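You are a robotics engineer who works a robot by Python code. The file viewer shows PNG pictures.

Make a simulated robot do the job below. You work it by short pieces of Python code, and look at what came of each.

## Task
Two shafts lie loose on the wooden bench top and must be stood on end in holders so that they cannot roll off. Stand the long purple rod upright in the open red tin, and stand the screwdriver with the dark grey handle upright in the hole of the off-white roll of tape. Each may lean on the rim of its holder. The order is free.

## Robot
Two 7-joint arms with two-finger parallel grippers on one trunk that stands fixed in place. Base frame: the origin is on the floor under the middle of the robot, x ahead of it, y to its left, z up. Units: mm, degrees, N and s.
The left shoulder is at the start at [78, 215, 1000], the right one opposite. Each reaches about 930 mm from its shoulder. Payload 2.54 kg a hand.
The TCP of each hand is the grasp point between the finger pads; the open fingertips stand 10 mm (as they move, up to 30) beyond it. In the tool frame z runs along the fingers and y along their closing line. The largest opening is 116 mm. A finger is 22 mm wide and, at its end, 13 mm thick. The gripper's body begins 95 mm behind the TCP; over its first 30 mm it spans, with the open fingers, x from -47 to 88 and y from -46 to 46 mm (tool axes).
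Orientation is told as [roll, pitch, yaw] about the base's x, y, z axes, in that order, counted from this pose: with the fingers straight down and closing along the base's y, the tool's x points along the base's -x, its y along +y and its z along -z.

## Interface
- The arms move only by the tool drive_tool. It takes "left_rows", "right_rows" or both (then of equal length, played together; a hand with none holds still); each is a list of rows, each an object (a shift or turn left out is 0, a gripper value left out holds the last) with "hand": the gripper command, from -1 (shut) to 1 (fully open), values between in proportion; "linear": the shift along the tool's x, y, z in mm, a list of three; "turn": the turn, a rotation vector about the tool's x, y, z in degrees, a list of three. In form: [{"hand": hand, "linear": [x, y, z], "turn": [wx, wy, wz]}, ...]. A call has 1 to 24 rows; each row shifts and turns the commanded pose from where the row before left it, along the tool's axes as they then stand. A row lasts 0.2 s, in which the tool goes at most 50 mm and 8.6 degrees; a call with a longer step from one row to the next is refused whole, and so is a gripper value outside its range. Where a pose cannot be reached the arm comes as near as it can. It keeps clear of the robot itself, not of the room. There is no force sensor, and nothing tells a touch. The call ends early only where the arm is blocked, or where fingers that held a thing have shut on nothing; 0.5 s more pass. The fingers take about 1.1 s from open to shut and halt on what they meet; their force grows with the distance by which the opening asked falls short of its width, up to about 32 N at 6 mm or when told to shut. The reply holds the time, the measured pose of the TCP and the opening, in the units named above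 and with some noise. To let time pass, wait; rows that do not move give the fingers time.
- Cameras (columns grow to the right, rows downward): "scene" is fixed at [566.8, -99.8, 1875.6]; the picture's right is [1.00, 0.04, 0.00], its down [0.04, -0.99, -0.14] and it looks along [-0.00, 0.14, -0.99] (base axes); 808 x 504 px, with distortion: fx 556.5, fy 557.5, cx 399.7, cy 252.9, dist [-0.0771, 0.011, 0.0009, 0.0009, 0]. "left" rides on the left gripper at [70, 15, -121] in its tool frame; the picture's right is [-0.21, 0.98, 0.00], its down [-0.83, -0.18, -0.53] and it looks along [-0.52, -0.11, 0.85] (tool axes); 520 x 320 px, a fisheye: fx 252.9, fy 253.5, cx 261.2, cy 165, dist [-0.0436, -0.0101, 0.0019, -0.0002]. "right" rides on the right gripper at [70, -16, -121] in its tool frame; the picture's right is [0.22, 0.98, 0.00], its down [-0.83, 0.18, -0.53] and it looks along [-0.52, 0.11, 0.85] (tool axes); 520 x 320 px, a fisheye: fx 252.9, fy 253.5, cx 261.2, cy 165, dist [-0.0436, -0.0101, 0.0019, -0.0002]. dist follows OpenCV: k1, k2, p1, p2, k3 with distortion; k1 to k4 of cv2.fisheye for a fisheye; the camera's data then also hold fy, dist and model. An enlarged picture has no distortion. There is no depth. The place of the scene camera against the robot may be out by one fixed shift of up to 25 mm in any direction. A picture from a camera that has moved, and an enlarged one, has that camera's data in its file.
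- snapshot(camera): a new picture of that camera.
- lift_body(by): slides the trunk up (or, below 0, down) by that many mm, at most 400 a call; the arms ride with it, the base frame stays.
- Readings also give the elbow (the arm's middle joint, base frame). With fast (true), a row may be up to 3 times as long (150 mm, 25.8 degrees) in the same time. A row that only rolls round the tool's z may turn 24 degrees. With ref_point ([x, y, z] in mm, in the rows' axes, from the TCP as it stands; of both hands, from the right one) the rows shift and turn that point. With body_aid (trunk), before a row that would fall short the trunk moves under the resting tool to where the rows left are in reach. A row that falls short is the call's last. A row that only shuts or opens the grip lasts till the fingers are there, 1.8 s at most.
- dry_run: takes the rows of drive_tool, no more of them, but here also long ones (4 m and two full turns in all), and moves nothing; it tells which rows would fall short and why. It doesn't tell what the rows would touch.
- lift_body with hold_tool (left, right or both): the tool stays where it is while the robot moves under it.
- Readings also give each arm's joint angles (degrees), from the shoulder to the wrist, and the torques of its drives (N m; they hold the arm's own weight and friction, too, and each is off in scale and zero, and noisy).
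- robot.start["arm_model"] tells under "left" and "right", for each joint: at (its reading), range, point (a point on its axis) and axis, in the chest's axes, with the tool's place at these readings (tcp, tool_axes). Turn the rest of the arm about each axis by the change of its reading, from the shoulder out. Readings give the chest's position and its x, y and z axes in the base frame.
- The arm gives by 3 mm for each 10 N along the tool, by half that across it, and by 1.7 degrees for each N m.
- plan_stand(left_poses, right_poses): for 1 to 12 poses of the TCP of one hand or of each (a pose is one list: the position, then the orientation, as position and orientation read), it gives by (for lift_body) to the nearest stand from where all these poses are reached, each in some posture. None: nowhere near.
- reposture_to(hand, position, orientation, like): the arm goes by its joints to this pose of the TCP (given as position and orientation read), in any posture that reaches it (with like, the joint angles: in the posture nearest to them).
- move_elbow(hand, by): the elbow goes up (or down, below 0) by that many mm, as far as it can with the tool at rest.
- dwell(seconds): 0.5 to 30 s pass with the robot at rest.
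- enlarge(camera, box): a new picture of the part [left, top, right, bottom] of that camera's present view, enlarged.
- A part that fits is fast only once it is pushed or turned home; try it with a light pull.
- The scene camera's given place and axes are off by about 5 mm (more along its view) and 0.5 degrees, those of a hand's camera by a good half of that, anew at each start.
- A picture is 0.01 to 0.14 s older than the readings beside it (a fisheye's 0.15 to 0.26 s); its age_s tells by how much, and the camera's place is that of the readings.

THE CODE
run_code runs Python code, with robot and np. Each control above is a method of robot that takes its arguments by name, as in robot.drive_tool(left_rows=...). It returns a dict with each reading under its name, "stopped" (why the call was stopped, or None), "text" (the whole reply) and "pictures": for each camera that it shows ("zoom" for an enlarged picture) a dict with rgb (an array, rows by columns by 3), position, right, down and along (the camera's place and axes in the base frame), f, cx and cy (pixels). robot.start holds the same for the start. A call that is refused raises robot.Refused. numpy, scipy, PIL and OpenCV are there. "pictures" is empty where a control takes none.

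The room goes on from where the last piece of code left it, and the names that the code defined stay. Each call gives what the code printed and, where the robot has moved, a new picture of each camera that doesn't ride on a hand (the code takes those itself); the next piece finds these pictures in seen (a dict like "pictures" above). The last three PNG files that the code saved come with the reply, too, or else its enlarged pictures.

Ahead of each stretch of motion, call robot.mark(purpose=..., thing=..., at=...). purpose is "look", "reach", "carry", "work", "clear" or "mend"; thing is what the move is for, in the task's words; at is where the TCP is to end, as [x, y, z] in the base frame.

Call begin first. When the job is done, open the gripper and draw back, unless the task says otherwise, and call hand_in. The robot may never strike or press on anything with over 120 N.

Request:
begin()

```text
The code runs in /workdir/runs/start0.
time_s: 0.0
left_position: [411.4, 250.9, 1096.8]
left_orientation: [0.0, 0.0, -0.1]
left_gripper_width: 115.8
left_joint angles: [-15.2, 133.6, 49.2, 100.5, -42.4, 103.4, -138.4]
left_joint torques: [9.79, 5.7, 5.65, -5.42, -0.01, 0.01, 0.17]
left_elbow: [155.6, 458.6, 1238.2]
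right_position: [394.9, -100.6, 1143.5]
right_orientation: [0.1, -0.1, -0.1]
right_gripper_width: 115.9
right_joint angles: [135.8, 32.0, -84.0, 92.2, -46.4, 115.2, -107.3]
right_joint torques: [11.96, -1.38, 5.95, -4.45, 0.03, 0.01, -0.08]
right_elbow: [291.1, -383.4, 1224.5]
trunk travel left (down, up): [-236.0, 53.0]
chest position: [48.7, -1.1, 998.8]
chest axes: [[1.0, 0.0, 0.0], [0.0, 1.0, 0.0], [0.0, 0.0, 1.0]]
at 0 s; pictures: scene
```

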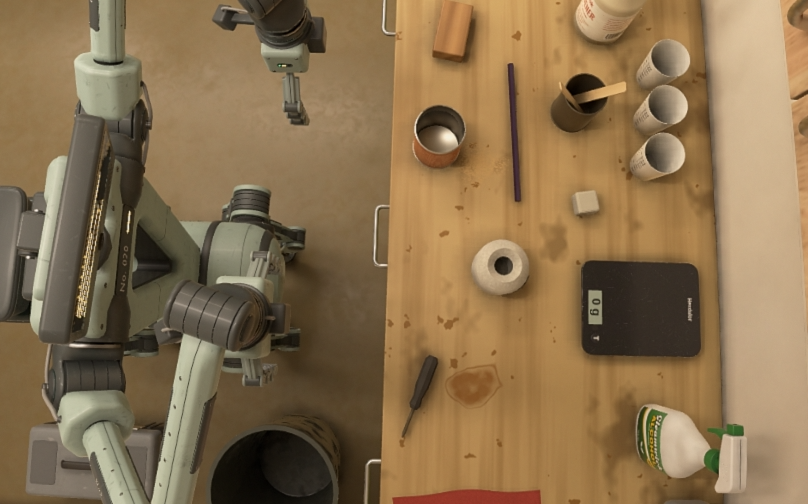

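```python
import json
from PIL import Image
s=robot.start
print({k:v for k,v in s.items() if k not in('pictures','text')})
for k,p in s['pictures'].items(): print(k,{a:b for a,b in p.items() if a!='rgb'})
def save(p,n,sc=1):
    im=Image.fromarray(np.asarray(p['rgb']).astype(np.uint8))
    if sc!=1: im=im.resize((im.width*sc,im.height*sc),Image.LANCZOS)
    im.save(n)
z1=robot.enlarge(camera='scene',box=[390,50,570,210]); print(z1['text']); print({a:b for a,b in z1['pictures']['zoom'].items() if a!='rgb'},z1['pictures']['zoom']['rgb'].shape)
z2=robot.enlarge(camera='scene',box=[450,220,550,310])
z3=robot.enlarge(camera='scene',box=[370,340,480,455])
save(z1['pictures']['zoom'],'z1.png');save(z2['pictures']['zoom'],'z2.png');save(z3['pictures']['zoom'],'z3.png')
```

```text
{'stopped': None, 'time_s': 0.0, 'left_position': [411.4, 250.9, 1096.8], 'left_orientation': [0.0, 0.0, -0.1], 'left_gripper_width': 115.8, 'left_joint angles': [-15.2, 133.6, 49.2, 100.5, -42.4, 103.4, -138.4], 'left_joint torques': [9.79, 5.7, 5.65, -5.42, -0.01, 0.01, 0.17], 'left_elbow': [155.6, 458.6, 1238.2], 'right_position': [394.9, -100.6, 1143.5], 'right_orientation': [0.1, -0.1, -0.1], 'right_gripper_width': 115.9, 'right_joint angles': [135.8, 32.0, -84.0, 92.2, -46.4, 115.2, -107.3], 'right_joint torques': [11.96, -1.38, 5.95, -4.45, 0.03, 0.01, -0.08], 'right_elbow': [291.1, -383.4, 1224.5], 'trunk travel left (down, up)': [-236.0, 53.0], 'chest position': [48.7, -1.1, 998.8], 'chest axes': [[1.0, 0.0, 0.0], [0.0, 1.0, 0.0], [0.0, 0.0, 1.0]], 'arm_model': {'left': {'at': [-15.22, 133.55, 49.25, 100.46, -42.36, 103.37, -138.43], 'range': [[-66.0, 170.0], [-23.0, 147.0], [-147.0, 147.0], [2.0, 144.0], [-164.0, 164.0], [-115.0, 115.0], [-172.0, 172.0]], 'point': [[30.0, 150.6, 0.0], [30.0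, 215.0, 0.0], [49.0, 291.1, 69.8], [108.8, 458.2, 239.9], [194.4, 400.4, 279.4], [362.8, 251.3, 333.0], [362.8, 251.3, 278.0]], 'axis': [[0.0, -1.0, 0.0], [0.9649, 0.0, -0.2626], [-0.181, -0.7247, -0.6649], [0.6067, 0.4498, -0.6554], [-0.7283, 0.6449, -0.2316], [0.6629, 0.7487, 0.0001], [-0.0004, 0.0002, 1.0]], 'slides': [False, False, False, False, False, False, False], 'tcp': [362.9, 251.3, 98.0], 'tool_axes': [[-1.0, -0.0008, -0.0004], [-0.0008, 1.0, -0.0002], [0.0004, -0.0002, -1.0]]}, 'right': {'at': [135.79, 32.02, -84.01, 92.21, -46.36, 115.16, -107.33], 'range': [[-66.0, 170.0], [-23.0, 147.0], [-147.0, 147.0], [2.0, 144.0], [-164.0, 164.0], [-115.0, 115.0], [-172.0, 172.0]], 'point': [[30.0, -150.6, 0.0], [30.0, -215.0, 0.0], [92.1, -270.7, 63.8], [242.8, -383.7, 221.7], [284.2, -299.8, 280.7], [346.6, -100.2, 379.4], [346.7, -100.1, 324.4]], 'axis': [[0.0, -1.0, 0.0], [0.7168, 0.0, -0.6973], [0.5912, -0.5302, 0.6077], [-0.7515, -0.0885, 0.6538], [0.2699, 0.8631, 0.427], [-0.9543, 0.2988, -0.0009], [0.0015, 0.0017, -1.0]], 'slides': [False, False, False, False, False, False, False], 'tcp': [346.9, -99.8, 144.4], 'tool_axes': [[-1.0, 0.001, -0.0014], [0.001, 1.0, 0.0017], [0.0015, 0.0017, -1.0]]}}}
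scene {'position': array([ 566.8,  -99.8, 1875.6]), 'right': array([0.9994, 0.0357, 0.    ]), 'down': array([ 0.0353, -0.9902, -0.1351]), 'along': array([-0.0048,  0.135 , -0.9908]), 'f': 556.5, 'cx': 399.7, 'cy': 252.9, 'fy': 557.5, 'dist': array([-0.0771,  0.011 ,  0.0009,  0.0009,  0.    ]), 'model': 'radial', 'age_s': 0.091}
right {'position': array([ 323.6, -115.6, 1263.4]), 'right': array([-0.2125,  0.9772,  0.0018]), 'down': array([0.825 , 0.1784, 0.5362]), 'along': array([ 0.5236,  0.1155, -0.8441]), 'f': 252.9, 'cx': 261.2, 'cy': 165.0, 'fy': 253.5, 'dist': array([-0.0436, -0.0101,  0.0019, -0.0002]), 'model': 'fisheye', 'age_s': 0.201}
left {'position': array([ 339.2,  268.2, 1219.9]), 'right': array([2.141e-01, 9.768e-01, 6.000e-04]), 'down': array([ 0.8254, -0.1813,  0.5346]), 'along': array([ 0.5224, -0.114 , -0.845 ]), 'f': 252.9, 'cx': 261.2, 'cy': 165.0, 'fy': 253.5, 'dist': array([-0.0436, -0.0101,  0.0019, -0.0002]), 'model': 'fisheye', 'age_s': 0.209}
3.10 times; it has an f, cx and cy of its own
{'position': array([ 566.8,  -99.8, 1875.6]), 'right': array([0.9994, 0.0357, 0.    ]), 'down': array([ 0.0353, -0.9902, -0.1351]), 'along': array([-0.0048,  0.135 , -0.9908]), 'f': 1725.6, 'cx': 150.8, 'cy': 639.4, 'age_s': 0.091} (507, 808, 3)
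at 0 s; pictures: z1.png, z2.png, z3.png
```

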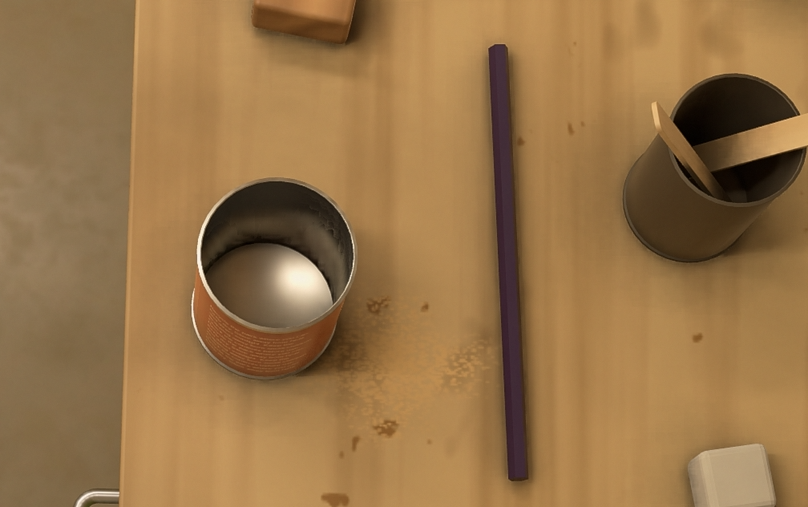

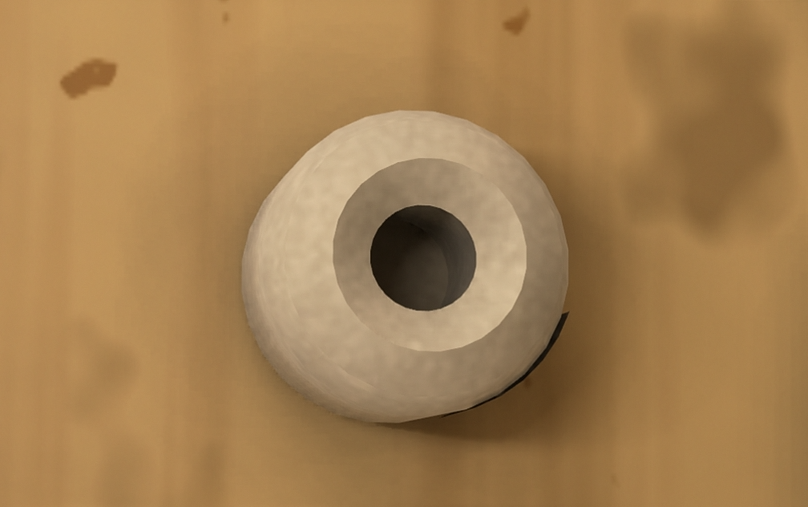

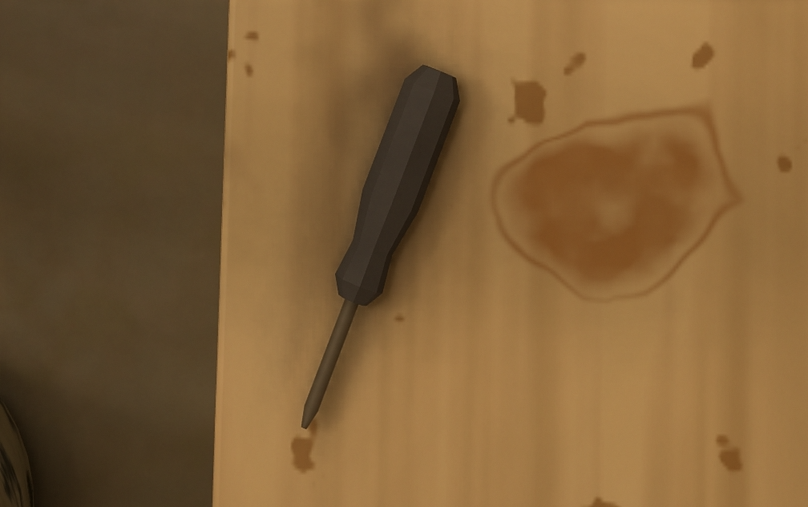

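```python
L0=robot.snapshot(camera='left');R0=robot.snapshot(camera='right')
for r in (L0,R0):
    for k,p in r['pictures'].items(): print(k,{a:b for a,b in p.items() if a!='rgb'}); save(p,k+'0.png',2)
```

```text
left {'position': array([ 339.2,  268.2, 1219.9]), 'right': array([2.141e-01, 9.768e-01, 6.000e-04]), 'down': array([ 0.8254, -0.1813,  0.5346]), 'along': array([ 0.5224, -0.114 , -0.845 ]), 'f': 252.9, 'cx': 261.2, 'cy': 165.0, 'fy': 253.5, 'dist': array([-0.0436, -0.0101,  0.0019, -0.0002]), 'model': 'fisheye', 'age_s': 0.209}
right {'position': array([ 323.6, -115.6, 1263.4]), 'right': array([-0.2125,  0.9772,  0.0018]), 'down': array([0.825 , 0.1784, 0.5362]), 'along': array([ 0.5236,  0.1155, -0.8441]), 'f': 252.9, 'cx': 261.2, 'cy': 165.0, 'fy': 253.5, 'dist': array([-0.0436, -0.0101,  0.0019, -0.0002]), 'model': 'fisheye', 'age_s': 0.201}
at 0 s; pictures: left0.png, right0.png
```

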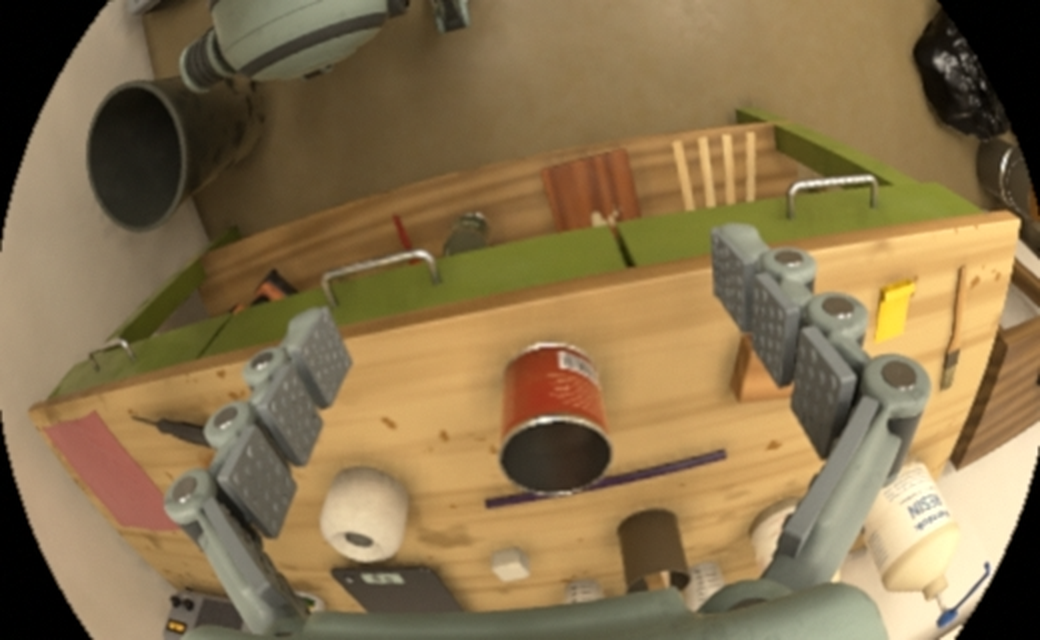

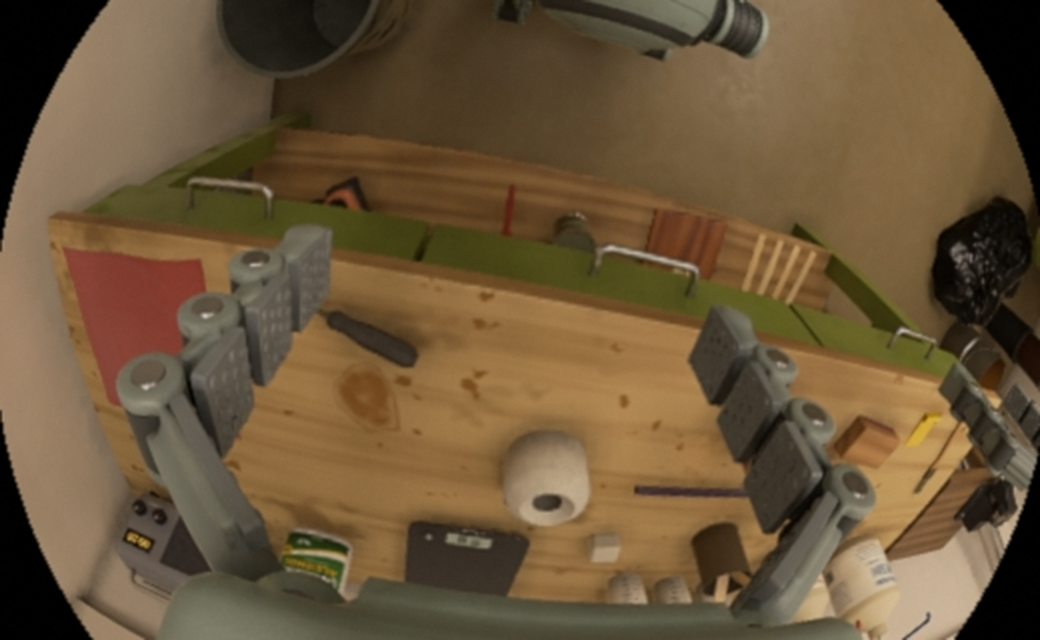

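```python
import cv2
from scipy.spatial.transform import Rotation as Rot
def ray(p,u,v):
    fx=p['f'];fy=p.get('fy',fx)
    K=np.array([[fx,0,p['cx']],[0,fy,p['cy']],[0,0,1.]])
    pt=np.array([[[u,v]]],float)
    m=p.get('model')
    if m=='fisheye': x,y=cv2.fisheye.undistortPoints(pt,K,np.array(p['dist'],float))[0,0]
    elif m=='radial': x,y=cv2.undistortPoints(pt,K,np.array(p['dist'],float))[0,0]
    else: x,y=(u-p['cx'])/fx,(v-p['cy'])/fy
    d=x*np.array(p['right'])+y*np.array(p['down'])+np.array(p['along'])
    return np.array(p['position'],float),d/np.linalg.norm(d)
def proj(p,P):
    P=np.atleast_2d(np.array(P,float))-np.array(p['position'])
    c=np.stack([P@np.array(p['right']),P@np.array(p['down']),P@np.array(p['along'])],1)
    fx=p['f'];fy=p.get('fy',fx)
    K=np.array([[fx,0,p['cx']],[0,fy,p['cy']],[0,0,1.]])
    m=p.get('model')
    if m=='fisheye': return cv2.fisheye.projectPoints(c[None],np.zeros(3),np.zeros(3),K,np.array(p['dist'],float))[0][0]
    if m=='radial': return cv2.projectPoints(c,np.zeros(3),np.zeros(3),K,np.array(p['dist'],float))[0][:,0]
    return np.stack([c[:,0]/c[:,2]*fx+p['cx'],c[:,1]/c[:,2]*fy+p['cy']],1)
def onz(p,u,v,z):
    o,d=ray(p,u,v); return o+d*(z-o[2])/d[2]
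def tri(obs):
    A=np.zeros((3,3));b=np.zeros(3);rs=[ray(*o) for o in obs]
    for o,d in rs:
        M=np.eye(3)-np.outer(d,d);A+=M;b+=M@o
    P=np.linalg.solve(A,b)
    return P,[round(float(np.linalg.norm(np.cross(P-o,d))),1) for o,d in rs]
np.set_printoptions(precision=2,suppress=True)
def zoom(cam,box,n):
    r=robot.enlarge(camera=cam,box=box);p=r['pictures']['zoom'];save(p,n);return p
Z1,Z2,Z3=[z['pictures']['zoom'] for z in (z1,z2,z3)]
LZ1=zoom('left',[230,160,380,265],'a.png')
RZ1=zoom('right',[235,200,335,290],'b.png')
RZ2=zoom('right',[145,135,255,225],'c.png')
```

```text
at 0 s; pictures: a.png, b.png, c.png
```

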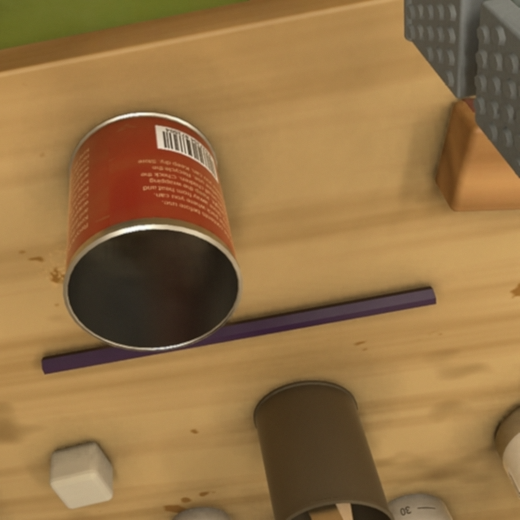

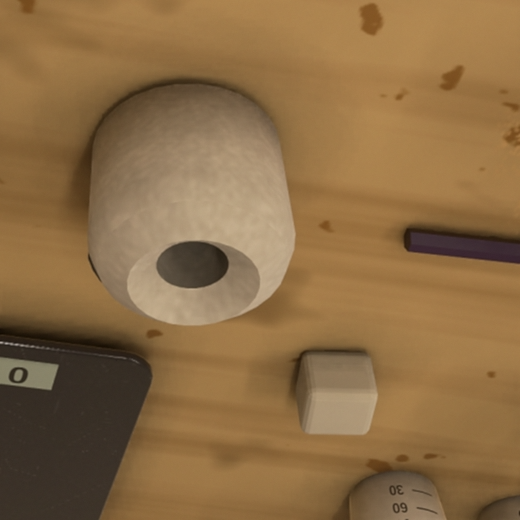

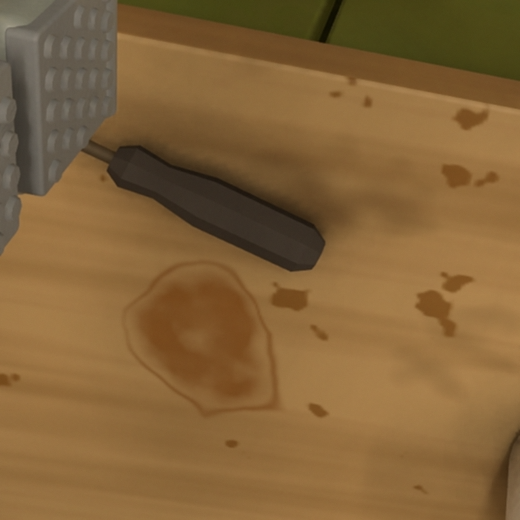

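```python
LZ2=zoom('left',[150,185,270,300],'a.png')
print('rod near end S-L',tri([(Z1,518,479),(LZ1,44,366)]),'S-R',tri([(Z1,518,479),(RZ1,408,240)]),'L-R',tri([(LZ1,44,366),(RZ1,408,240)]))
print('rod far end',tri([(Z1,498,46),(LZ1,435,295)]))
print('hole',tri([(Z2,423,258),(RZ1,192.5,264.5)]))
print('top',tri([(Z2,430,254),(RZ1,193,283)]))
print('stain',tri([(Z2,88,77),(RZ1,371,18)]))
print('stain',tri([(Z2,516,21),(RZ1,326,226)]))
print('stain',tri([(Z3,529,101),(RZ2,290,298)]))
print('stain',tri([(Z3,702,55),(RZ2,318,410)]))
print('stain',tri([(Z3,784,164),(RZ2,231,443)]))
print('tin top',tri([(Z1,276,255),(LZ1,152,286)]))
SZ=zoom('scene',[380,130,620,340],'b.png')
RZ3=zoom('right',[210,135,350,290],'c.png')
```

```text
rod near end S-L (array([774.25, 136.94, 870.74]), [4.8, 4.8]) S-R (array([781.52, 139.56, 857.35]), [5.1, 5.1]) L-R (array([777.05, 131.08, 863.69]), [1.1, 1.1])
rod far end (array([761.91, 408.33, 869.02]), [5.7, 5.7])
hole (array([743.11,   9.  , 923.83]), [4.9, 4.9])
top (array([743.5 ,   9.02, 933.35]), [5.0, 5.0])
stain (array([645.38,  74.6 , 849.43]), [5.1, 5.1])
stain (array([787.42,  97.64, 850.87]), [5.8, 5.8])
stain (array([ 666.6 , -163.07,  853.47]), [5.1, 5.1])
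stain (array([ 738.52, -141.96,  853.22]), [5.3, 5.3])
stain (array([ 772.71, -185.24,  853.35]), [5.3, 5.3])
tin top (array([621.66, 237.68, 956.49]), [5.4, 5.4])
at 0 s; pictures: a.png, b.png, c.png
```

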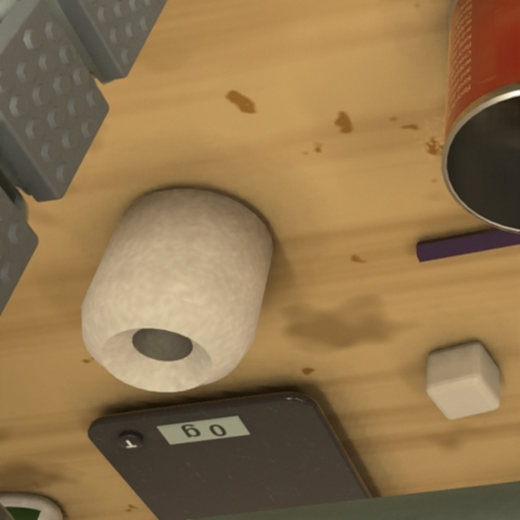

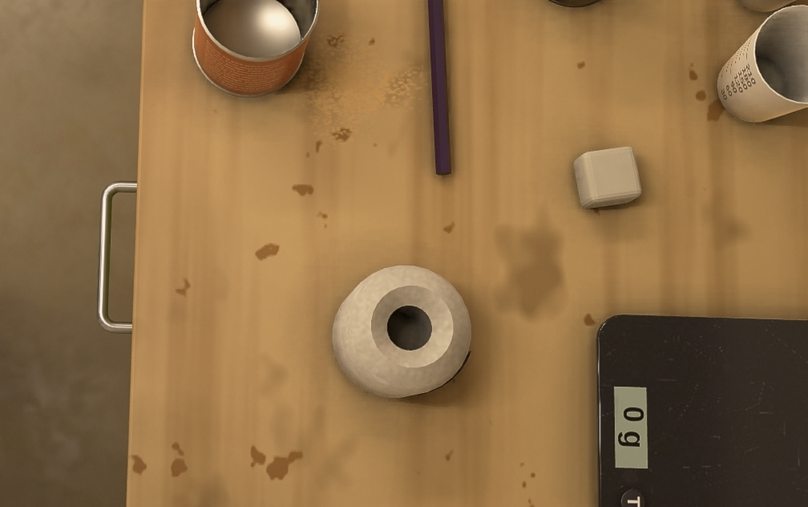

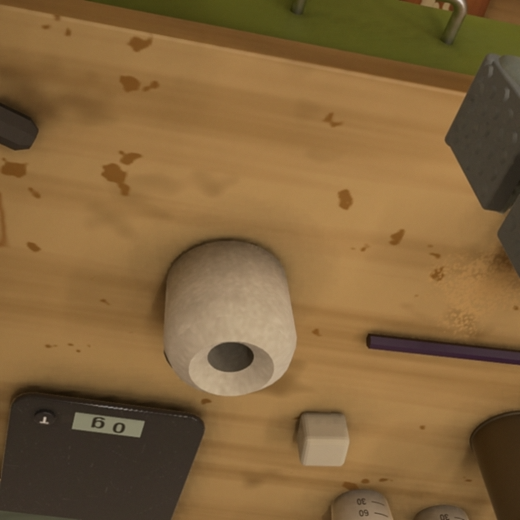

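```python
from scipy.optimize import least_squares
def blob(p,u,v,r=8):
    g=np.asarray(p['rgb']).astype(float)[...,1]
    u0,v0=int(round(u)),int(round(v))
    w=g[max(v0-r,0):v0+r+1,max(u0-r,0):u0+r+1]
    bg=np.percentile(w,80);m=np.clip(bg-w-0.4*(bg-w.min()),0,None)
    yy,xx=np.mgrid[max(v0-r,0):max(v0-r,0)+w.shape[0],max(u0-r,0):max(u0-r,0)+w.shape[1]]
    return (p,(m*xx).sum()/m.sum(),(m*yy).sum()/m.sum())
F={'s1':[blob(SZ,267,251,16),blob(LZ2,241,101,20),blob(RZ3,345,199,14)],
 's2':[blob(SZ,303,189,14),blob(LZ2,344,122,15),blob(RZ3,397,237,12)],
 's3':[blob(SZ,449,228,9),blob(LZ2,358,259,10),blob(RZ3,316,332,7)],
 's4':[blob(SZ,589,319,8),blob(LZ2,308,371,9),blob(RZ3,206,401,6)],
 'hole':[(Z2,423,258),(LZ2,162,344.5),(RZ1,192.5,264.5)],
 'rodn':[(Z1,518,479),(LZ2,419,252),(RZ1,408,240)],
}
for k,o in F.items(): print(k,tri(o[1:]),tri(o))
def shifted(p,d):
    q=dict(p);q['position']=np.array(p['position'])+d;return q
def res(d):
    r=[]
    for k,o in F.items():
        P=tri(o[1:])[0];oo,dd=ray(shifted(o[0][0],d),*o[0][1:]);r+=list(np.cross(P-oo,dd))
    return np.r_[r,d*0.02]
q=least_squares(res,np.zeros(3));print(q.x,q.fun)
```

```text
s1 (array([641.11,  65.64, 858.15]), [0.8, 0.8]) (array([641.03,  69.93, 859.83]), [7.7, 3.4, 4.9])
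s2 (array([669.31, 115.57, 857.51]), [0.8, 0.8]) (array([669.07, 119.86, 859.21]), [7.9, 3.6, 4.9])
s3 (array([782.28,  88.34, 857.38]), [1.1, 1.1]) (array([782.12,  92.62, 858.87]), [8.1, 3.7, 5.0])
s4 (array([890.14,  19.81, 858.78]), [2.0, 2.0]) (array([890.24,  24.08, 860.02]), [8.1, 3.7, 5.4])
hole (array([737.11,   2.05, 931.23]), [1.6, 1.6]) (array([738.29,   5.91, 931.72]), [7.3, 3.6, 4.7])
rodn (array([776.97, 131.05, 863.68]), [1.0, 1.0]) (array([777.  , 134.98, 864.89]), [7.5, 3.6, 4.4])
[ -1.08 -11.19  -5.26] [ 0.1  -0.17 -0.02  0.35  0.48  0.14  0.48  0.47  0.19  0.5   0.08  0.17
 -0.9  -1.56 -0.35 -0.56  0.68  0.05 -0.02 -0.22 -0.11]
at 0 s; pictures: none, as the robot has not moved
```

```python
DS=q.x.copy()
S1,S2,S3,SZs=[shifted(p,DS) for p in (Z1,Z2,Z3,SZ)]
print('rod',tri([(S1,518,479),(LZ1,44,366)]),tri([(S1,498,46),(LZ1,435,295)]))
print('rod z864',onz(S1,518,479,864),onz(S1,498,46,864),'w',np.linalg.norm(onz(S1,498,260,864)-onz(S1,517.5,260,864)))
print('tin top',tri([(S1,276,255),(LZ1,152,286)]))
zt=tri([(S1,276,255),(LZ1,152,286)])[0][2]
print('tin dia',onz(S1,196,255,zt),onz(S1,357,255,zt))
print('hole',tri([(S2,423,258),(RZ1,192.5,264.5),(LZ2,162,344.5)]))
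print('top',tri([(S2,430,254),(RZ1,193,283),(LZ2,158,360)]))
print('hole dia',onz(S2,370,258,931),onz(S2,476,258,931))
print('top dia',onz(S2,333,254,941),onz(S2,527,254,941))
print('outer',onz(S2,241,270,895),onz(S2,569,270,905))
for o in ([(S3,529,101),(RZ2,290,298)],[(S3,702,55),(RZ2,318,410)],[(S3,784,164),(RZ2,231,443)],[(S3,440,73),(RZ2,319,255)],[(S3,352,300),(RZ2,112,160)]): print(tri(o))
print('sd butt',onz(S3,440,72,871),'neck',onz(S3,352,300,871),'tip',onz(S3,304,428,868))
print('w',np.linalg.norm(onz(S3,366,182,871)-onz(S3,421,203,871)),np.linalg.norm(onz(S3,404,82,871)-onz(S3,460,102,871)))
a=zoom('scene',[480,245,525,285],'a.png')
b=zoom('right',[250,225,300,270],'b.png')
c=zoom('left',[55,195,115,235],'c.png')
```

```text
rod (array([776.4 , 130.82, 865.06]), [0.8, 0.8]) (array([761.73, 403.07, 865.69]), [0.5, 0.5])
rod z864 [776.18 130.39 864.  ] [761.96 403.4  864.  ] w 11.832879510241527
tin top (array([623.21, 232.3 , 950.7 ]), [0.4, 0.4])
tin dia [578.66 230.29 950.7 ] [667.92 233.48 950.7 ]
hole (array([738.41,   1.63, 930.43]), [0.6, 1.9, 1.5])
top (array([739.04,   1.81, 939.23]), [0.5, 1.6, 1.3])
hole dia [722.72   0.58 931.  ] [754.79   1.72 931.  ]
top dia [709.96   0.2  941.  ] [768.03   2.28 941.  ]
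outer [688.28  -0.39 895.  ] [788.95   2.12 905.  ]
(array([ 665.4 , -168.42,  854.54]), [0.4, 0.4])
(array([ 736.49, -147.36,  855.12]), [0.2, 0.2])
(array([ 770.86, -190.46,  854.76]), [0.1, 0.1])
(array([ 627.67, -156.94,  866.11]), [1.3, 1.3])
(array([ 594.66, -248.9 ,  867.44]), [0.7, 0.7])
sd butt [ 627.26 -157.61  871.  ] neck [ 594.36 -249.1   871.  ] tip [ 576.84 -300.02  868.  ]
w 23.707477236847314 24.085880587519455
at 0 s; pictures: a.png, b.png, c.png
```

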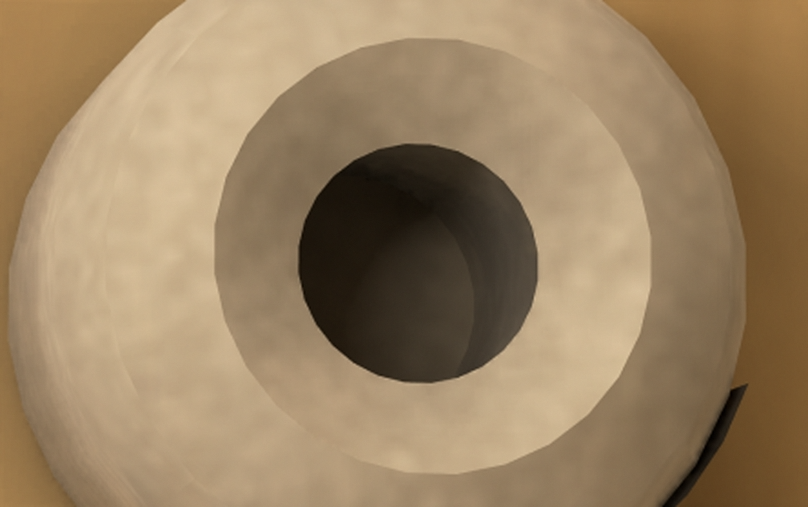

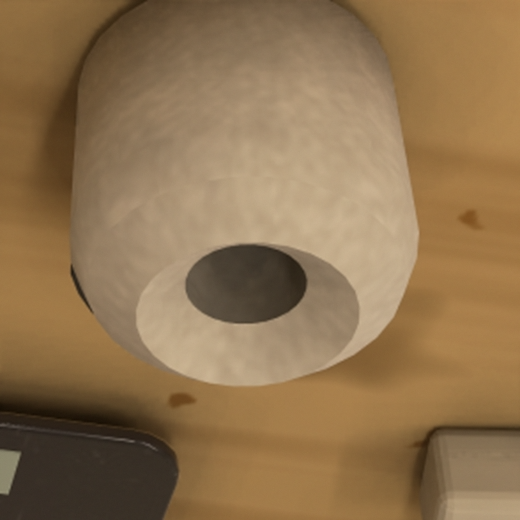

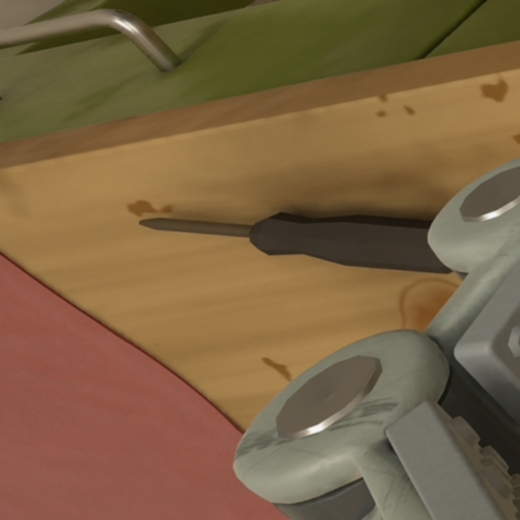

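```python
Rb=np.diag([-1.,1,-1])
def o2R(o): return Rot.from_euler('xyz',o,degrees=True).as_matrix()@Rb
def R2o(R): return Rot.from_matrix(R@Rb).as_euler('xyz',degrees=True)
def unit(v): v=np.array(v,float);return v/np.linalg.norm(v)
def rot(ax,deg): return Rot.from_rotvec(unit(ax)*np.radians(deg)).as_matrix()
AM=robot.start['arm_model']
def fk(h,qq,chest):
    m=AM[h];R=np.eye(3);t=np.zeros(3);pts=[]
    for i in range(7):
        p=np.array(m['point'][i]);pts.append(R@p+t+chest)
        Ri=rot(m['axis'][i],qq[i]-m['at'][i]);t=t+R@(p-Ri@p);R=R@Ri
    return R@np.array(m['tcp'])+t+chest,R@np.array(m['tool_axes']).T,np.array(pts)
ch=np.array(s['chest position'])
for e in (2,5,10,15,20,25,30,40):
    qq=list(AM['left']['at']);qq[3]=e;_,_,pts=fk('left',qq,ch);print(e,np.linalg.norm(pts[5]-pts[1]))
# hole floor
aS=shifted(a,DS)
for z in (931,900,880,870,860): print(z,onz(aS,474,300,z),onz(aS,538,265,z))
# tin floor
for z in (858,862,870): print(z,onz(S1,268,243,z),onz(S1,262,379,z))
def frame(x,z):
    z=unit(z);x=unit(np.array(x)-z*np.dot(x,z));return np.stack([x,np.cross(z,x),z],1)
rodA=np.array([776.2,130.4,863]);rodB=np.array([762,403.4,863]);ur=unit(rodB-rodA)
for beta in (0,2,3,4,5,7):
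    R=rot(ur,-beta)@frame(-ur,[0,0,-1]);P=rodB-ur*165-R[:,2]*24
    print(beta,P,R2o(R),R[:,2],robot.plan_stand(left_poses=[list(P)+list(R2o(R)),list(P-R[:,2]*70)+list(R2o(R))])['text'])
FL=zoom('left',[120,140,200,220],'a.png');FR=zoom('left',[335,100,425,190],'b.png');SG=zoom('scene',[250,40,340,135],'c.png')
```

```text
2 690.5919500176152
5 691.0865601015801
10 690.8585856063805
15 689.3157988240836
20 686.4611383987207
25 682.3000418277837
30 676.8404351863555
40 662.0697443682366
931 [746.37  -3.45 931.  ] [754.91   1.58 931.  ]
900 [752.33   0.1  900.  ] [761.15   5.29 900.  ]
880 [756.18   2.39 880.  ] [765.18   7.69 880.  ]
870 [758.1    3.53 870.  ] [767.19   8.89 870.  ]
860 [760.02   4.68 860.  ] [769.21  10.09 860.  ]
858 [623.7  273.89 858.  ] [622.34 188.13 858.  ]
862 [623.47 272.37 862.  ] [622.12 186.95 862.  ]
870 [623.01 269.33 870.  ] [621.67 184.58 870.  ]
0 [770.57 238.62 887.  ] [ 0.    0.   92.98] [ 0.  0. -1.] by: None
2 [769.73 238.58 886.99] [-2.   -0.   92.98] [ 0.03  0.   -1.  ] by: None
3 [769.32 238.56 886.97] [-3.    0.   92.98] [ 0.05  0.   -1.  ] by: None
4 [768.9  238.54 886.94] [-4.    0.   92.98] [ 0.07  0.   -1.  ] by: None
5 [768.48 238.51 886.91] [-5.    0.   92.98] [ 0.09  0.   -1.  ] by: None
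7 [767.65 238.47 886.82] [-7.    0.   92.98] [ 0.12  0.01 -0.99] by: None
at 0 s; pictures: scene, a.png, b.png, c.png
```

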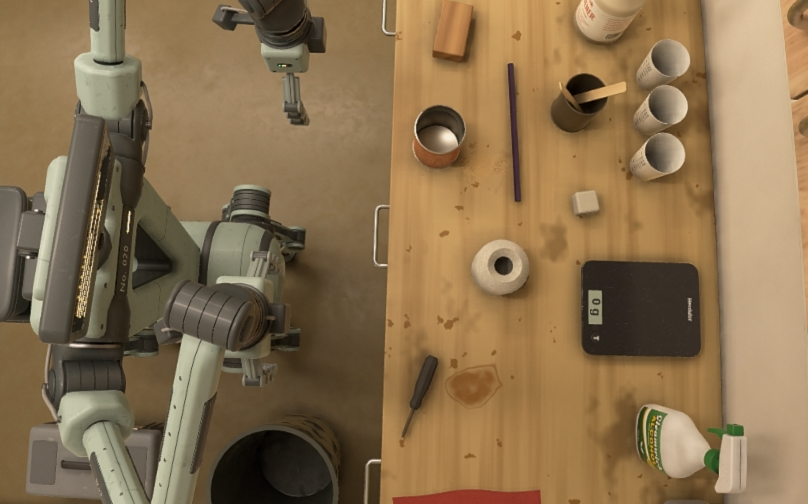

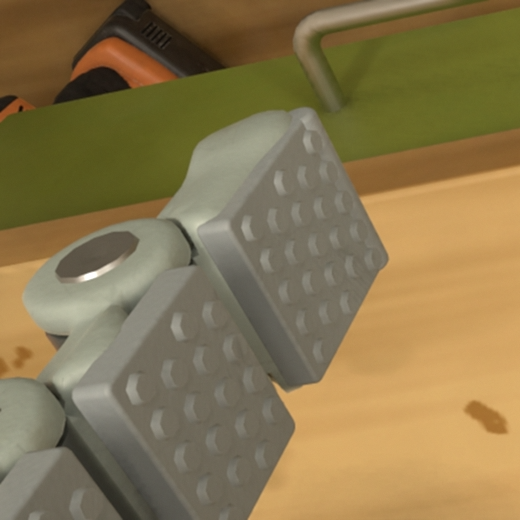

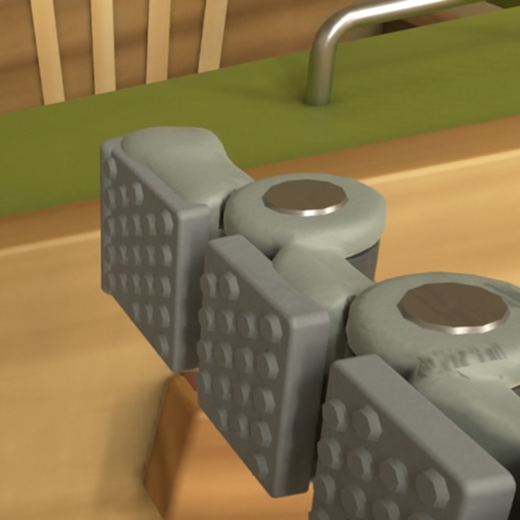

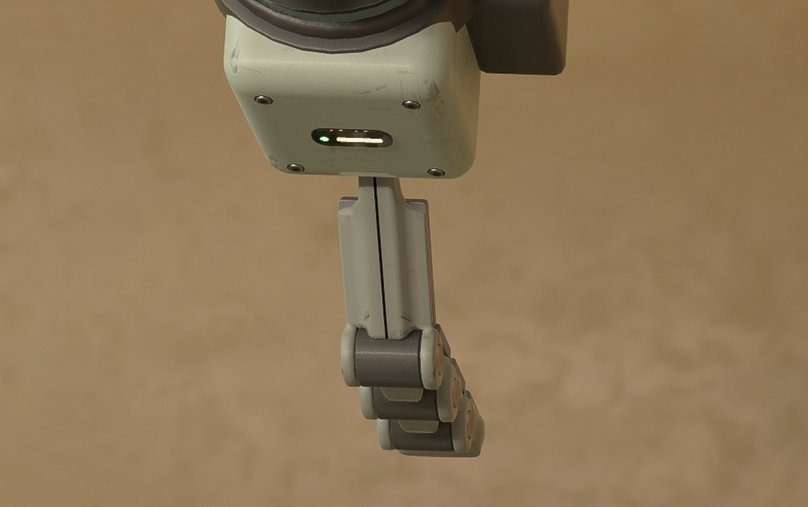

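```python
PL=np.array(s['left_position']);RL=o2R(s['left_orientation'])
def ontool(p,u,v,P,R,ax,val):
    o,d=ray(p,u,v);o=R.T@(o-P);d=R.T@d;return o+d*(val-o[ax])/d[ax]
for uv,x in (((312,108),11),((388,260),-11),((318,380),-11),((213,230),11)): print(ontool(FL,*uv,PL,RL,0,x),ontool(FL,*uv,PL,RL,1,-58))
for uv,x in (((101,145),11),((102,288),-11),((174,370),-11),((178,210),11)): print(ontool(FR,*uv,PL,RL,0,x),ontool(FR,*uv,PL,RL,1,58))
print(RL.T@(FL['position']-PL))
def graspR(beta,alpha):
    R=rot(ur,-beta)@frame(-ur,[0,0,-1]);return R@rot([0,1,0],-alpha)
for alpha in (0,15,30):
  for beta in (3,5,7,9,12,15,20):
    R=graspR(beta,alpha);P=rodB-ur*165-R[:,2]*24
    W=P-R[:,2]*235
    print(alpha,beta,R[:,2],round(np.linalg.norm(W-[78.7,214,999])),round(np.linalg.norm(W-[78.7,214,1052])),robot.plan_stand(left_poses=[list(P)+list(R2o(R))])['text'])
```

```text
[ 11.   -60.71  11.42] [ 13.13 -58.     6.73]
[-11.   -59.74   9.71] [ -9.11 -58.     6.69]
[-11.   -61.12 -12.71] [ -7.69 -58.   -17.1 ]
[ 11.   -62.51 -13.48] [ 14.46 -58.   -19.68]
[11.   61.85 12.17] [16.27 58.    0.53]
[-11.    61.57  11.11] [-4.31 58.    0.32]
[-11.    63.02 -11.67] [ -1.88  58.   -23.88]
[ 11.    63.32 -10.24] [ 18.06  58.   -23.24]
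[  72.23   17.17 -123.1 ]
0 3 [ 0.05  0.   -1.  ] 690 682 by: None
0 5 [ 0.09  0.   -1.  ] 681 673 by: None
0 7 [ 0.12  0.01 -0.99] 672 664 by: None
0 9 [ 0.16  0.01 -0.99] 663 655 by: None
0 12 [ 0.21  0.01 -0.98] 649 642 by: 0.0
0 15 [ 0.26  0.01 -0.97] 636 628 by: 0.0
0 20 [ 0.34  0.02 -0.94] 613 606 by: 0.0
15 3 [ 0.04  0.26 -0.96] 693 686 by: None
15 5 [ 0.07  0.26 -0.96] 684 678 by: None
15 7 [ 0.1   0.26 -0.96] 676 669 by: None
15 9 [ 0.14  0.27 -0.95] 667 660 by: None
15 12 [ 0.19  0.27 -0.94] 654 647 by: 0.0
15 15 [ 0.24  0.27 -0.93] 641 635 by: 0.0
15 20 [ 0.32  0.28 -0.91] 620 613 by: 0.0
30 3 [ 0.02  0.5  -0.86] 700 696 by: None
30 5 [ 0.05  0.5  -0.86] 693 688 by: None
30 7 [ 0.08  0.5  -0.86] 685 680 by: None
30 9 [ 0.11  0.51 -0.86] 677 673 by: None
30 12 [ 0.15  0.51 -0.85] 666 661 by: None
30 15 [ 0.2   0.51 -0.84] 655 650 by: 0.0
30 20 [ 0.27  0.51 -0.81] 636 632 by: 0.0
at 0 s; pictures: scene
```

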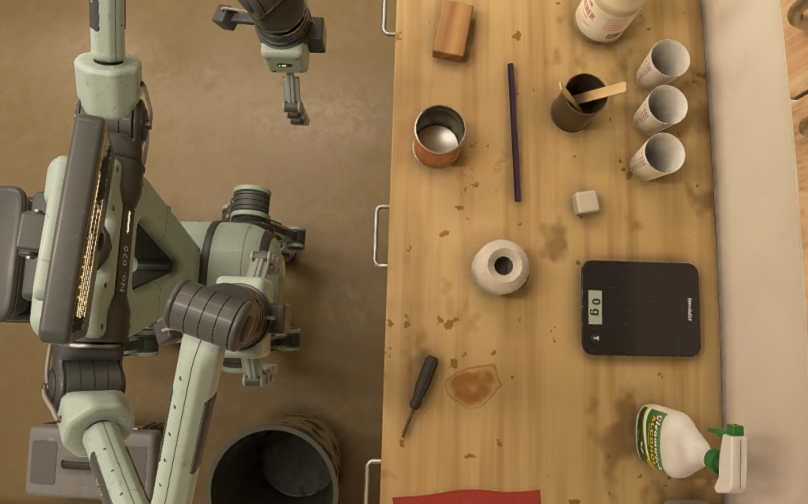

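```python
from scipy.spatial.transform import Slerp
from scipy.interpolate import PchipInterpolator
CMD={'left':(np.array(s['left_position']),o2R(s['left_orientation'])),'right':(np.array(s['right_position']),o2R(s['right_orientation']))}
def torows(start,poses,hands=None):
    P,R=start;rows=[]
    for i,(P2,R2) in enumerate(poses):
        r={'linear':[float(x) for x in R.T@(P2-P)],'turn':[float(x) for x in Rot.from_matrix(R.T@R2).as_rotvec(degrees=True)]}
        if hands is not None and hands[i] is not None: r['hand']=float(hands[i])
        rows.append(r);P,R=P2,R2
    return rows
def ang(Ra,Rb_): return np.degrees(Rot.from_matrix(Ra.T@Rb_).magnitude())
def path(start,wps,v=40,w=7.5,n=None):
    pts=[start]+list(wps);t=[0]
    for a_,b_ in zip(pts,pts[1:]): t.append(t[-1]+max(np.linalg.norm(b_[0]-a_[0])/v,ang(a_[1],b_[1])/w,1e-3))
    f=PchipInterpolator(t,np.array([p[0] for p in pts]));sl=Slerp(t,Rot.from_matrix(np.array([p[1] for p in pts])))
    n=n or int(np.ceil(t[-1]));ts=np.linspace(0,t[-1],n+1)[1:]
    return [(f(x),sl(min(x,t[-1])).as_matrix()) for x in ts]
def dry(h,poses,start=None):
    return robot.dry_run(**{h+'_rows':torows(start or CMD[h],poses)})['text']
for beta in (4,5,6,7,8,10):
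    R=graspR(beta,0);P=rodB-ur*165-R[:,2]*24
    ps=path(CMD['left'],[(np.array([620,245,1070.]),Slerp([0,1],Rot.from_matrix([RL,R]))(0.7).as_matrix()),(P-R[:,2]*70,R),(P,R)])
    print(beta,len(ps),dry('left',ps))
```

```text
4 16 left hand would fall short: row 10, 11, 12, 13, 14 (row 10: joint 2, 6 at its end (1 is at the shoulder); short by 19.0 mm and 4.0 degrees; another posture of the arm reaches the last pose; with body_aid the robot looks for a place from which the rows are in reach)
5 16 left hand would fall short: row 10, 11, 12, 13, 14 (row 10: joint 2, 6 at its end (1 is at the shoulder); short by 15.0 mm and 3.0 degrees; another posture of the arm reaches the last pose; with body_aid the robot looks for a place from which the rows are in reach)
6 15 left hand would fall short: row 10, 11, 12, 13 (row 10: joint 2 at its end (1 is at the shoulder); short by 35.0 mm and 5.0 degrees; another posture of the arm reaches the last pose; with body_aid the robot looks for a place from which the rows are in reach)
7 15 left hand would fall short: row 10, 11, 12, 13 (row 10: joint 2 at its end (1 is at the shoulder); short by 28.0 mm and 5.0 degrees; another posture of the arm reaches the last pose; with body_aid the robot looks for a place from which the rows are in reach)
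8 15 left hand would fall short: row 10, 11, 12, 13 (row 10: joint 2 at its end (1 is at the shoulder); short by 22.0 mm and 4.0 degrees; another posture of the arm reaches the last pose; with body_aid the robot looks for a place from which the rows are in reach)
10 15 left hand would fall short: row 10, 11, 12, 13 (row 10: joint 2 at its end (1 is at the shoulder); short by 8.0 mm and 1.0 degrees; another posture of the arm reaches the last pose; with body_aid the robot looks for a place from which the rows are in reach)
at 0 s; pictures: scene
```

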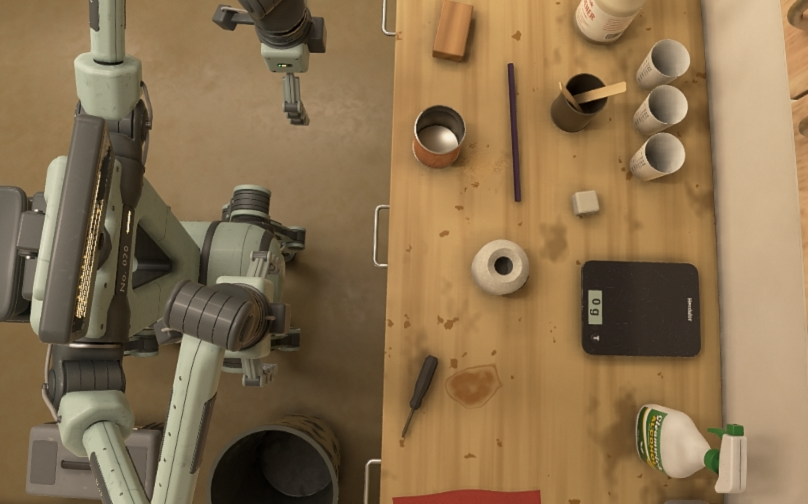

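```python
def sl(Ra,Rb_,t): return Slerp([0,1],Rot.from_matrix([Ra,Rb_]))(t).as_matrix()
G=rodB-ur*160
TIN=np.array([623.,231.5,860])
for beta in (4,5,6,7):
    R=graspR(beta,0);P=G-R[:,2]*24
    R1=graspR(beta+3,0);P1=G-R1[:,2]*65
    ps=path(CMD['left'],[(np.array([660,245,1050.]),rot([0,1,0],-14)@rot([0,0,1],70)@Rb),(P1,R1),(P,R)])
    print(beta,len(ps),dry('left',ps))
beta=6
R=graspR(beta,0);P=G-R[:,2]*24
R1=graspR(beta+3,0);P1=G-R1[:,2]*65
for az in (-87,-65,-45,-25):
  for dn in (0,15):
    zz=rot([0,0,1],az)@rot([0,1,0],dn)@np.array([1.,0,0]);Rp=frame([0,0,1],zz)
    ps=[(np.array([660,245,1050.]),rot([0,1,0],-14)@rot([0,0,1],70)@Rb),(P1,R1),(P,R),(P+[-5,0,120],graspR(18,0)),(TIN+[0,0,290]-zz*24,Rp),(TIN+[0,0,160]-zz*24,Rp)]
    print(az,dn,round(ang(graspR(18,0),Rp)),dry('left',ps))
```

```text
4 15 left hand would fall short: row 11, 12, 13, 14, 15 (row 11: joint 2 at its end (1 is at the shoulder); short by 15.0 mm and 2.0 degrees; another posture of the arm reaches the last pose; with body_aid the robot looks for a place from which the rows are in reach)
5 15 left hand would fall short: row 11, 12, 13, 14, 15 (row 11: joint 2 at its end (1 is at the shoulder); short by 13.0 mm and 2.0 degrees; another posture of the arm reaches the last pose; with body_aid the robot looks for a place from which the rows are in reach)
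6 15 left hand would fall short: row 11, 12, 13, 14, 15 (row 11: joint 2 at its end (1 is at the shoulder); short by 10.0 mm and 1.0 degrees; another posture of the arm reaches the last pose; with body_aid the robot looks for a place from which the rows are in reach)
7 15 left hand would fall short: row 11, 12, 13, 14, 15 (row 11: joint 2 at its end (1 is at the shoulder); short by 8.0 mm and 1.0 degrees; another posture of the arm reaches the last pose; with body_aid the robot looks for a place from which the rows are in reach)
-87 0 91 left hand would fall short: row 2, 3, 4, 5 (row 2: joint 1, 2 at its end (1 is at the shoulder); short by 110.0 mm and 17.0 degrees; another posture of the arm reaches the last pose; with body_aid the robot looks for a place from which the rows are in reach)
-87 15 77 left hand would fall short: row 2, 3, 4, 5 (row 2: joint 1, 2 at its end (1 is at the shoulder); short by 110.0 mm and 17.0 degrees; another posture of the arm reaches the last pose; with body_aid the robot looks for a place from which the rows are in reach)
-65 0 90 left hand would fall short: row 2, 3, 4, 5 (row 2: joint 1, 2 at its end (1 is at the shoulder); short by 110.0 mm and 17.0 degrees; another posture of the arm reaches the last pose; with body_aid the robot looks for a place from which the rows are in reach)
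-65 15 76 left hand would fall short: row 2, 3, 4, 5 (row 2: joint 1, 2 at its end (1 is at the shoulder); short by 110.0 mm and 17.0 degrees; another posture of the arm reaches the last pose; with body_aid the robot looks for a place from which the rows are in reach)
-45 0 92 left hand would fall short: row 2, 3, 4, 5 (row 2: joint 1, 2 at its end (1 is at the shoulder); short by 110.0 mm and 17.0 degrees; another posture of the arm reaches the last pose; with body_aid the robot looks for a place from which the rows are in reach)
-45 15 80 left hand would fall short: row 2, 3, 4, 5 (row 2: joint 1, 2 at its end (1 is at the shoulder); short by 110.0 mm and 17.0 degrees; another posture of the arm reaches the last pose; with body_aid the robot looks for a place from which the rows are in reach)
-25 0 98 left hand would fall short: row 2, 3, 4, 5, 6 (row 2: joint 1, 2 at its end (1 is at the shoulder); short by 110.0 mm and 17.0 degrees; another posture of the arm reaches the last pose; with body_aid the robot looks for a place from which the rows are in reach)
-25 15 88 left hand would fall short: row 2, 3, 4, 5 (row 2: joint 1, 2 at its end (1 is at the shoulder); short by 110.0 mm and 17.0 degrees; another posture of the arm reaches the last pose; with body_aid the robot looks for a place from which the rows are in reach)
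at 0 s; pictures: scene
```

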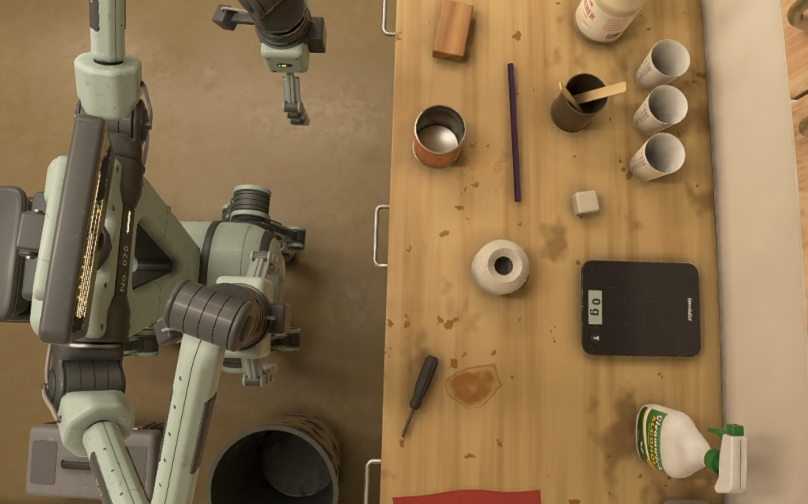

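```python
def ik(h,P,R,q0,chest,wq=1e-3):
    rg=np.array(AM[h]['range']);q0=np.clip(q0,rg[:,0]+3.1,rg[:,1]-3.1)
    def f(qq):
        p,r,_=fk(h,qq,chest);return np.r_[p-P,Rot.from_matrix(R.T@r).as_rotvec()*300,(qq-q0)*wq]
    o=least_squares(f,q0,bounds=(rg[:,0]+3,rg[:,1]-3),max_nfev=60);return o.x,np.linalg.norm(o.fun[:6])
qL=np.array(s['left_joint angles'])
def jl(h,qa,qb,chest):
    F_=[fk(h,qa+(qb-qa)*t,chest) for t in np.linspace(0,1,21)];ps=np.array([f[0] for f in F_])
    d=unit(ps[-1]-ps[0]);tt=np.clip((ps-ps[0])@d,0,np.linalg.norm(ps[-1]-ps[0]));dev=np.linalg.norm(ps-ps[0]-tt[:,None]*d,axis=1).max()
    return dev,ps
rng=np.random.default_rng(0)
Pt=np.array([700,245,1040.]);Rt=graspR(15,0)
sol=[]
rg=np.array(AM['left']['range'])
for i in range(40):
    qq,e=ik('left',Pt,Rt,rng.uniform(rg[:,0],rg[:,1]),ch)
    if e<0.5:
        dev,ps=jl('left',qL,qq,ch);sol.append((dev,qq,ps))
sol.sort(key=lambda x:x[0])
for dev,qq,ps in sol: print(round(dev),qq.round(),ps.min(0).round(),ps.max(0).round(),fk('left',qq,ch)[2][3].round())
```

```text
274 [119.  31. -96.  58. -81.  97. -60.] [411. 245. 917.] [ 700.  506. 1112.] [ 352.  378. 1145.]
275 [118.  31. -96.  58. -82.  97. -60.] [411. 245. 917.] [ 700.  506. 1112.] [ 352.  378. 1144.]
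278 [117.  31. -93.  58. -84.  99. -60.] [411. 245. 918.] [ 700.  509. 1113.] [ 355.  378. 1138.]
279 [116.  31. -91.  58. -85.  99. -60.] [411. 245. 918.] [ 700.  510. 1113.] [ 356.  378. 1135.]
280 [116.  31. -90.  58. -85. 100. -60.] [411. 245. 918.] [ 700.  511. 1113.] [ 357.  379. 1133.]
287 [112.  31. -83.  58. -91. 103. -60.] [411. 245. 920.] [ 700.  518. 1114.] [ 365.  378. 1118.]
308 [ 102.   28.  -61.   58. -108.  112.  -61.] [411. 245. 920.] [ 700.  540. 1117.] [ 386.  364. 1075.]
308 [ 102.   28.  -61.   58. -108.  112.  -61.] [411. 245. 920.] [ 700.  540. 1117.] [ 386.  364. 1075.]
408 [ 126.   30. -112.   58.  110.  -91.  118.] [411. 245. 994.] [ 828.  620. 1304.] [ 337.  370. 1177.]
427 [ 121.   31. -102.   58.  103.  -95.  119.] [ 411.  245. 1001.] [ 821.  639. 1318.] [ 346.  376. 1157.]
468 [ 110.   31.  -79.   58.   86. -105.  120.] [ 411.  245. 1011.] [ 807.  684. 1347.] [ 369.  376. 1110.]
501 [ 102.   28.  -61.   58.   72. -112.  119.] [ 411.  245. 1012.] [ 795.  714. 1366.] [ 386.  364. 1075.]
501 [ 102.   28.  -61.   58.   72. -112.  119.] [ 411.  245. 1012.] [ 795.  714. 1366.] [ 386.  364. 1075.]
640 [ 135.  -19.  133.   58.   48.   81. -112.] [-118.  245.  770.] [ 700.  673. 1343.] [ 326.  114. 1226.]
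847 [ 134.  -20.  130.   58. -129.  -82.   67.] [-97. 245. 740.] [ 719.  973. 1528.] [ 329.  109. 1220.]
851 [ 134.  -19.  132.   58. -131.  -81.   68.] [-107.  245.  733.] [ 719.  972. 1529.] [ 327.  112. 1224.]
at 0 s; pictures: none, as the robot has not moved
```

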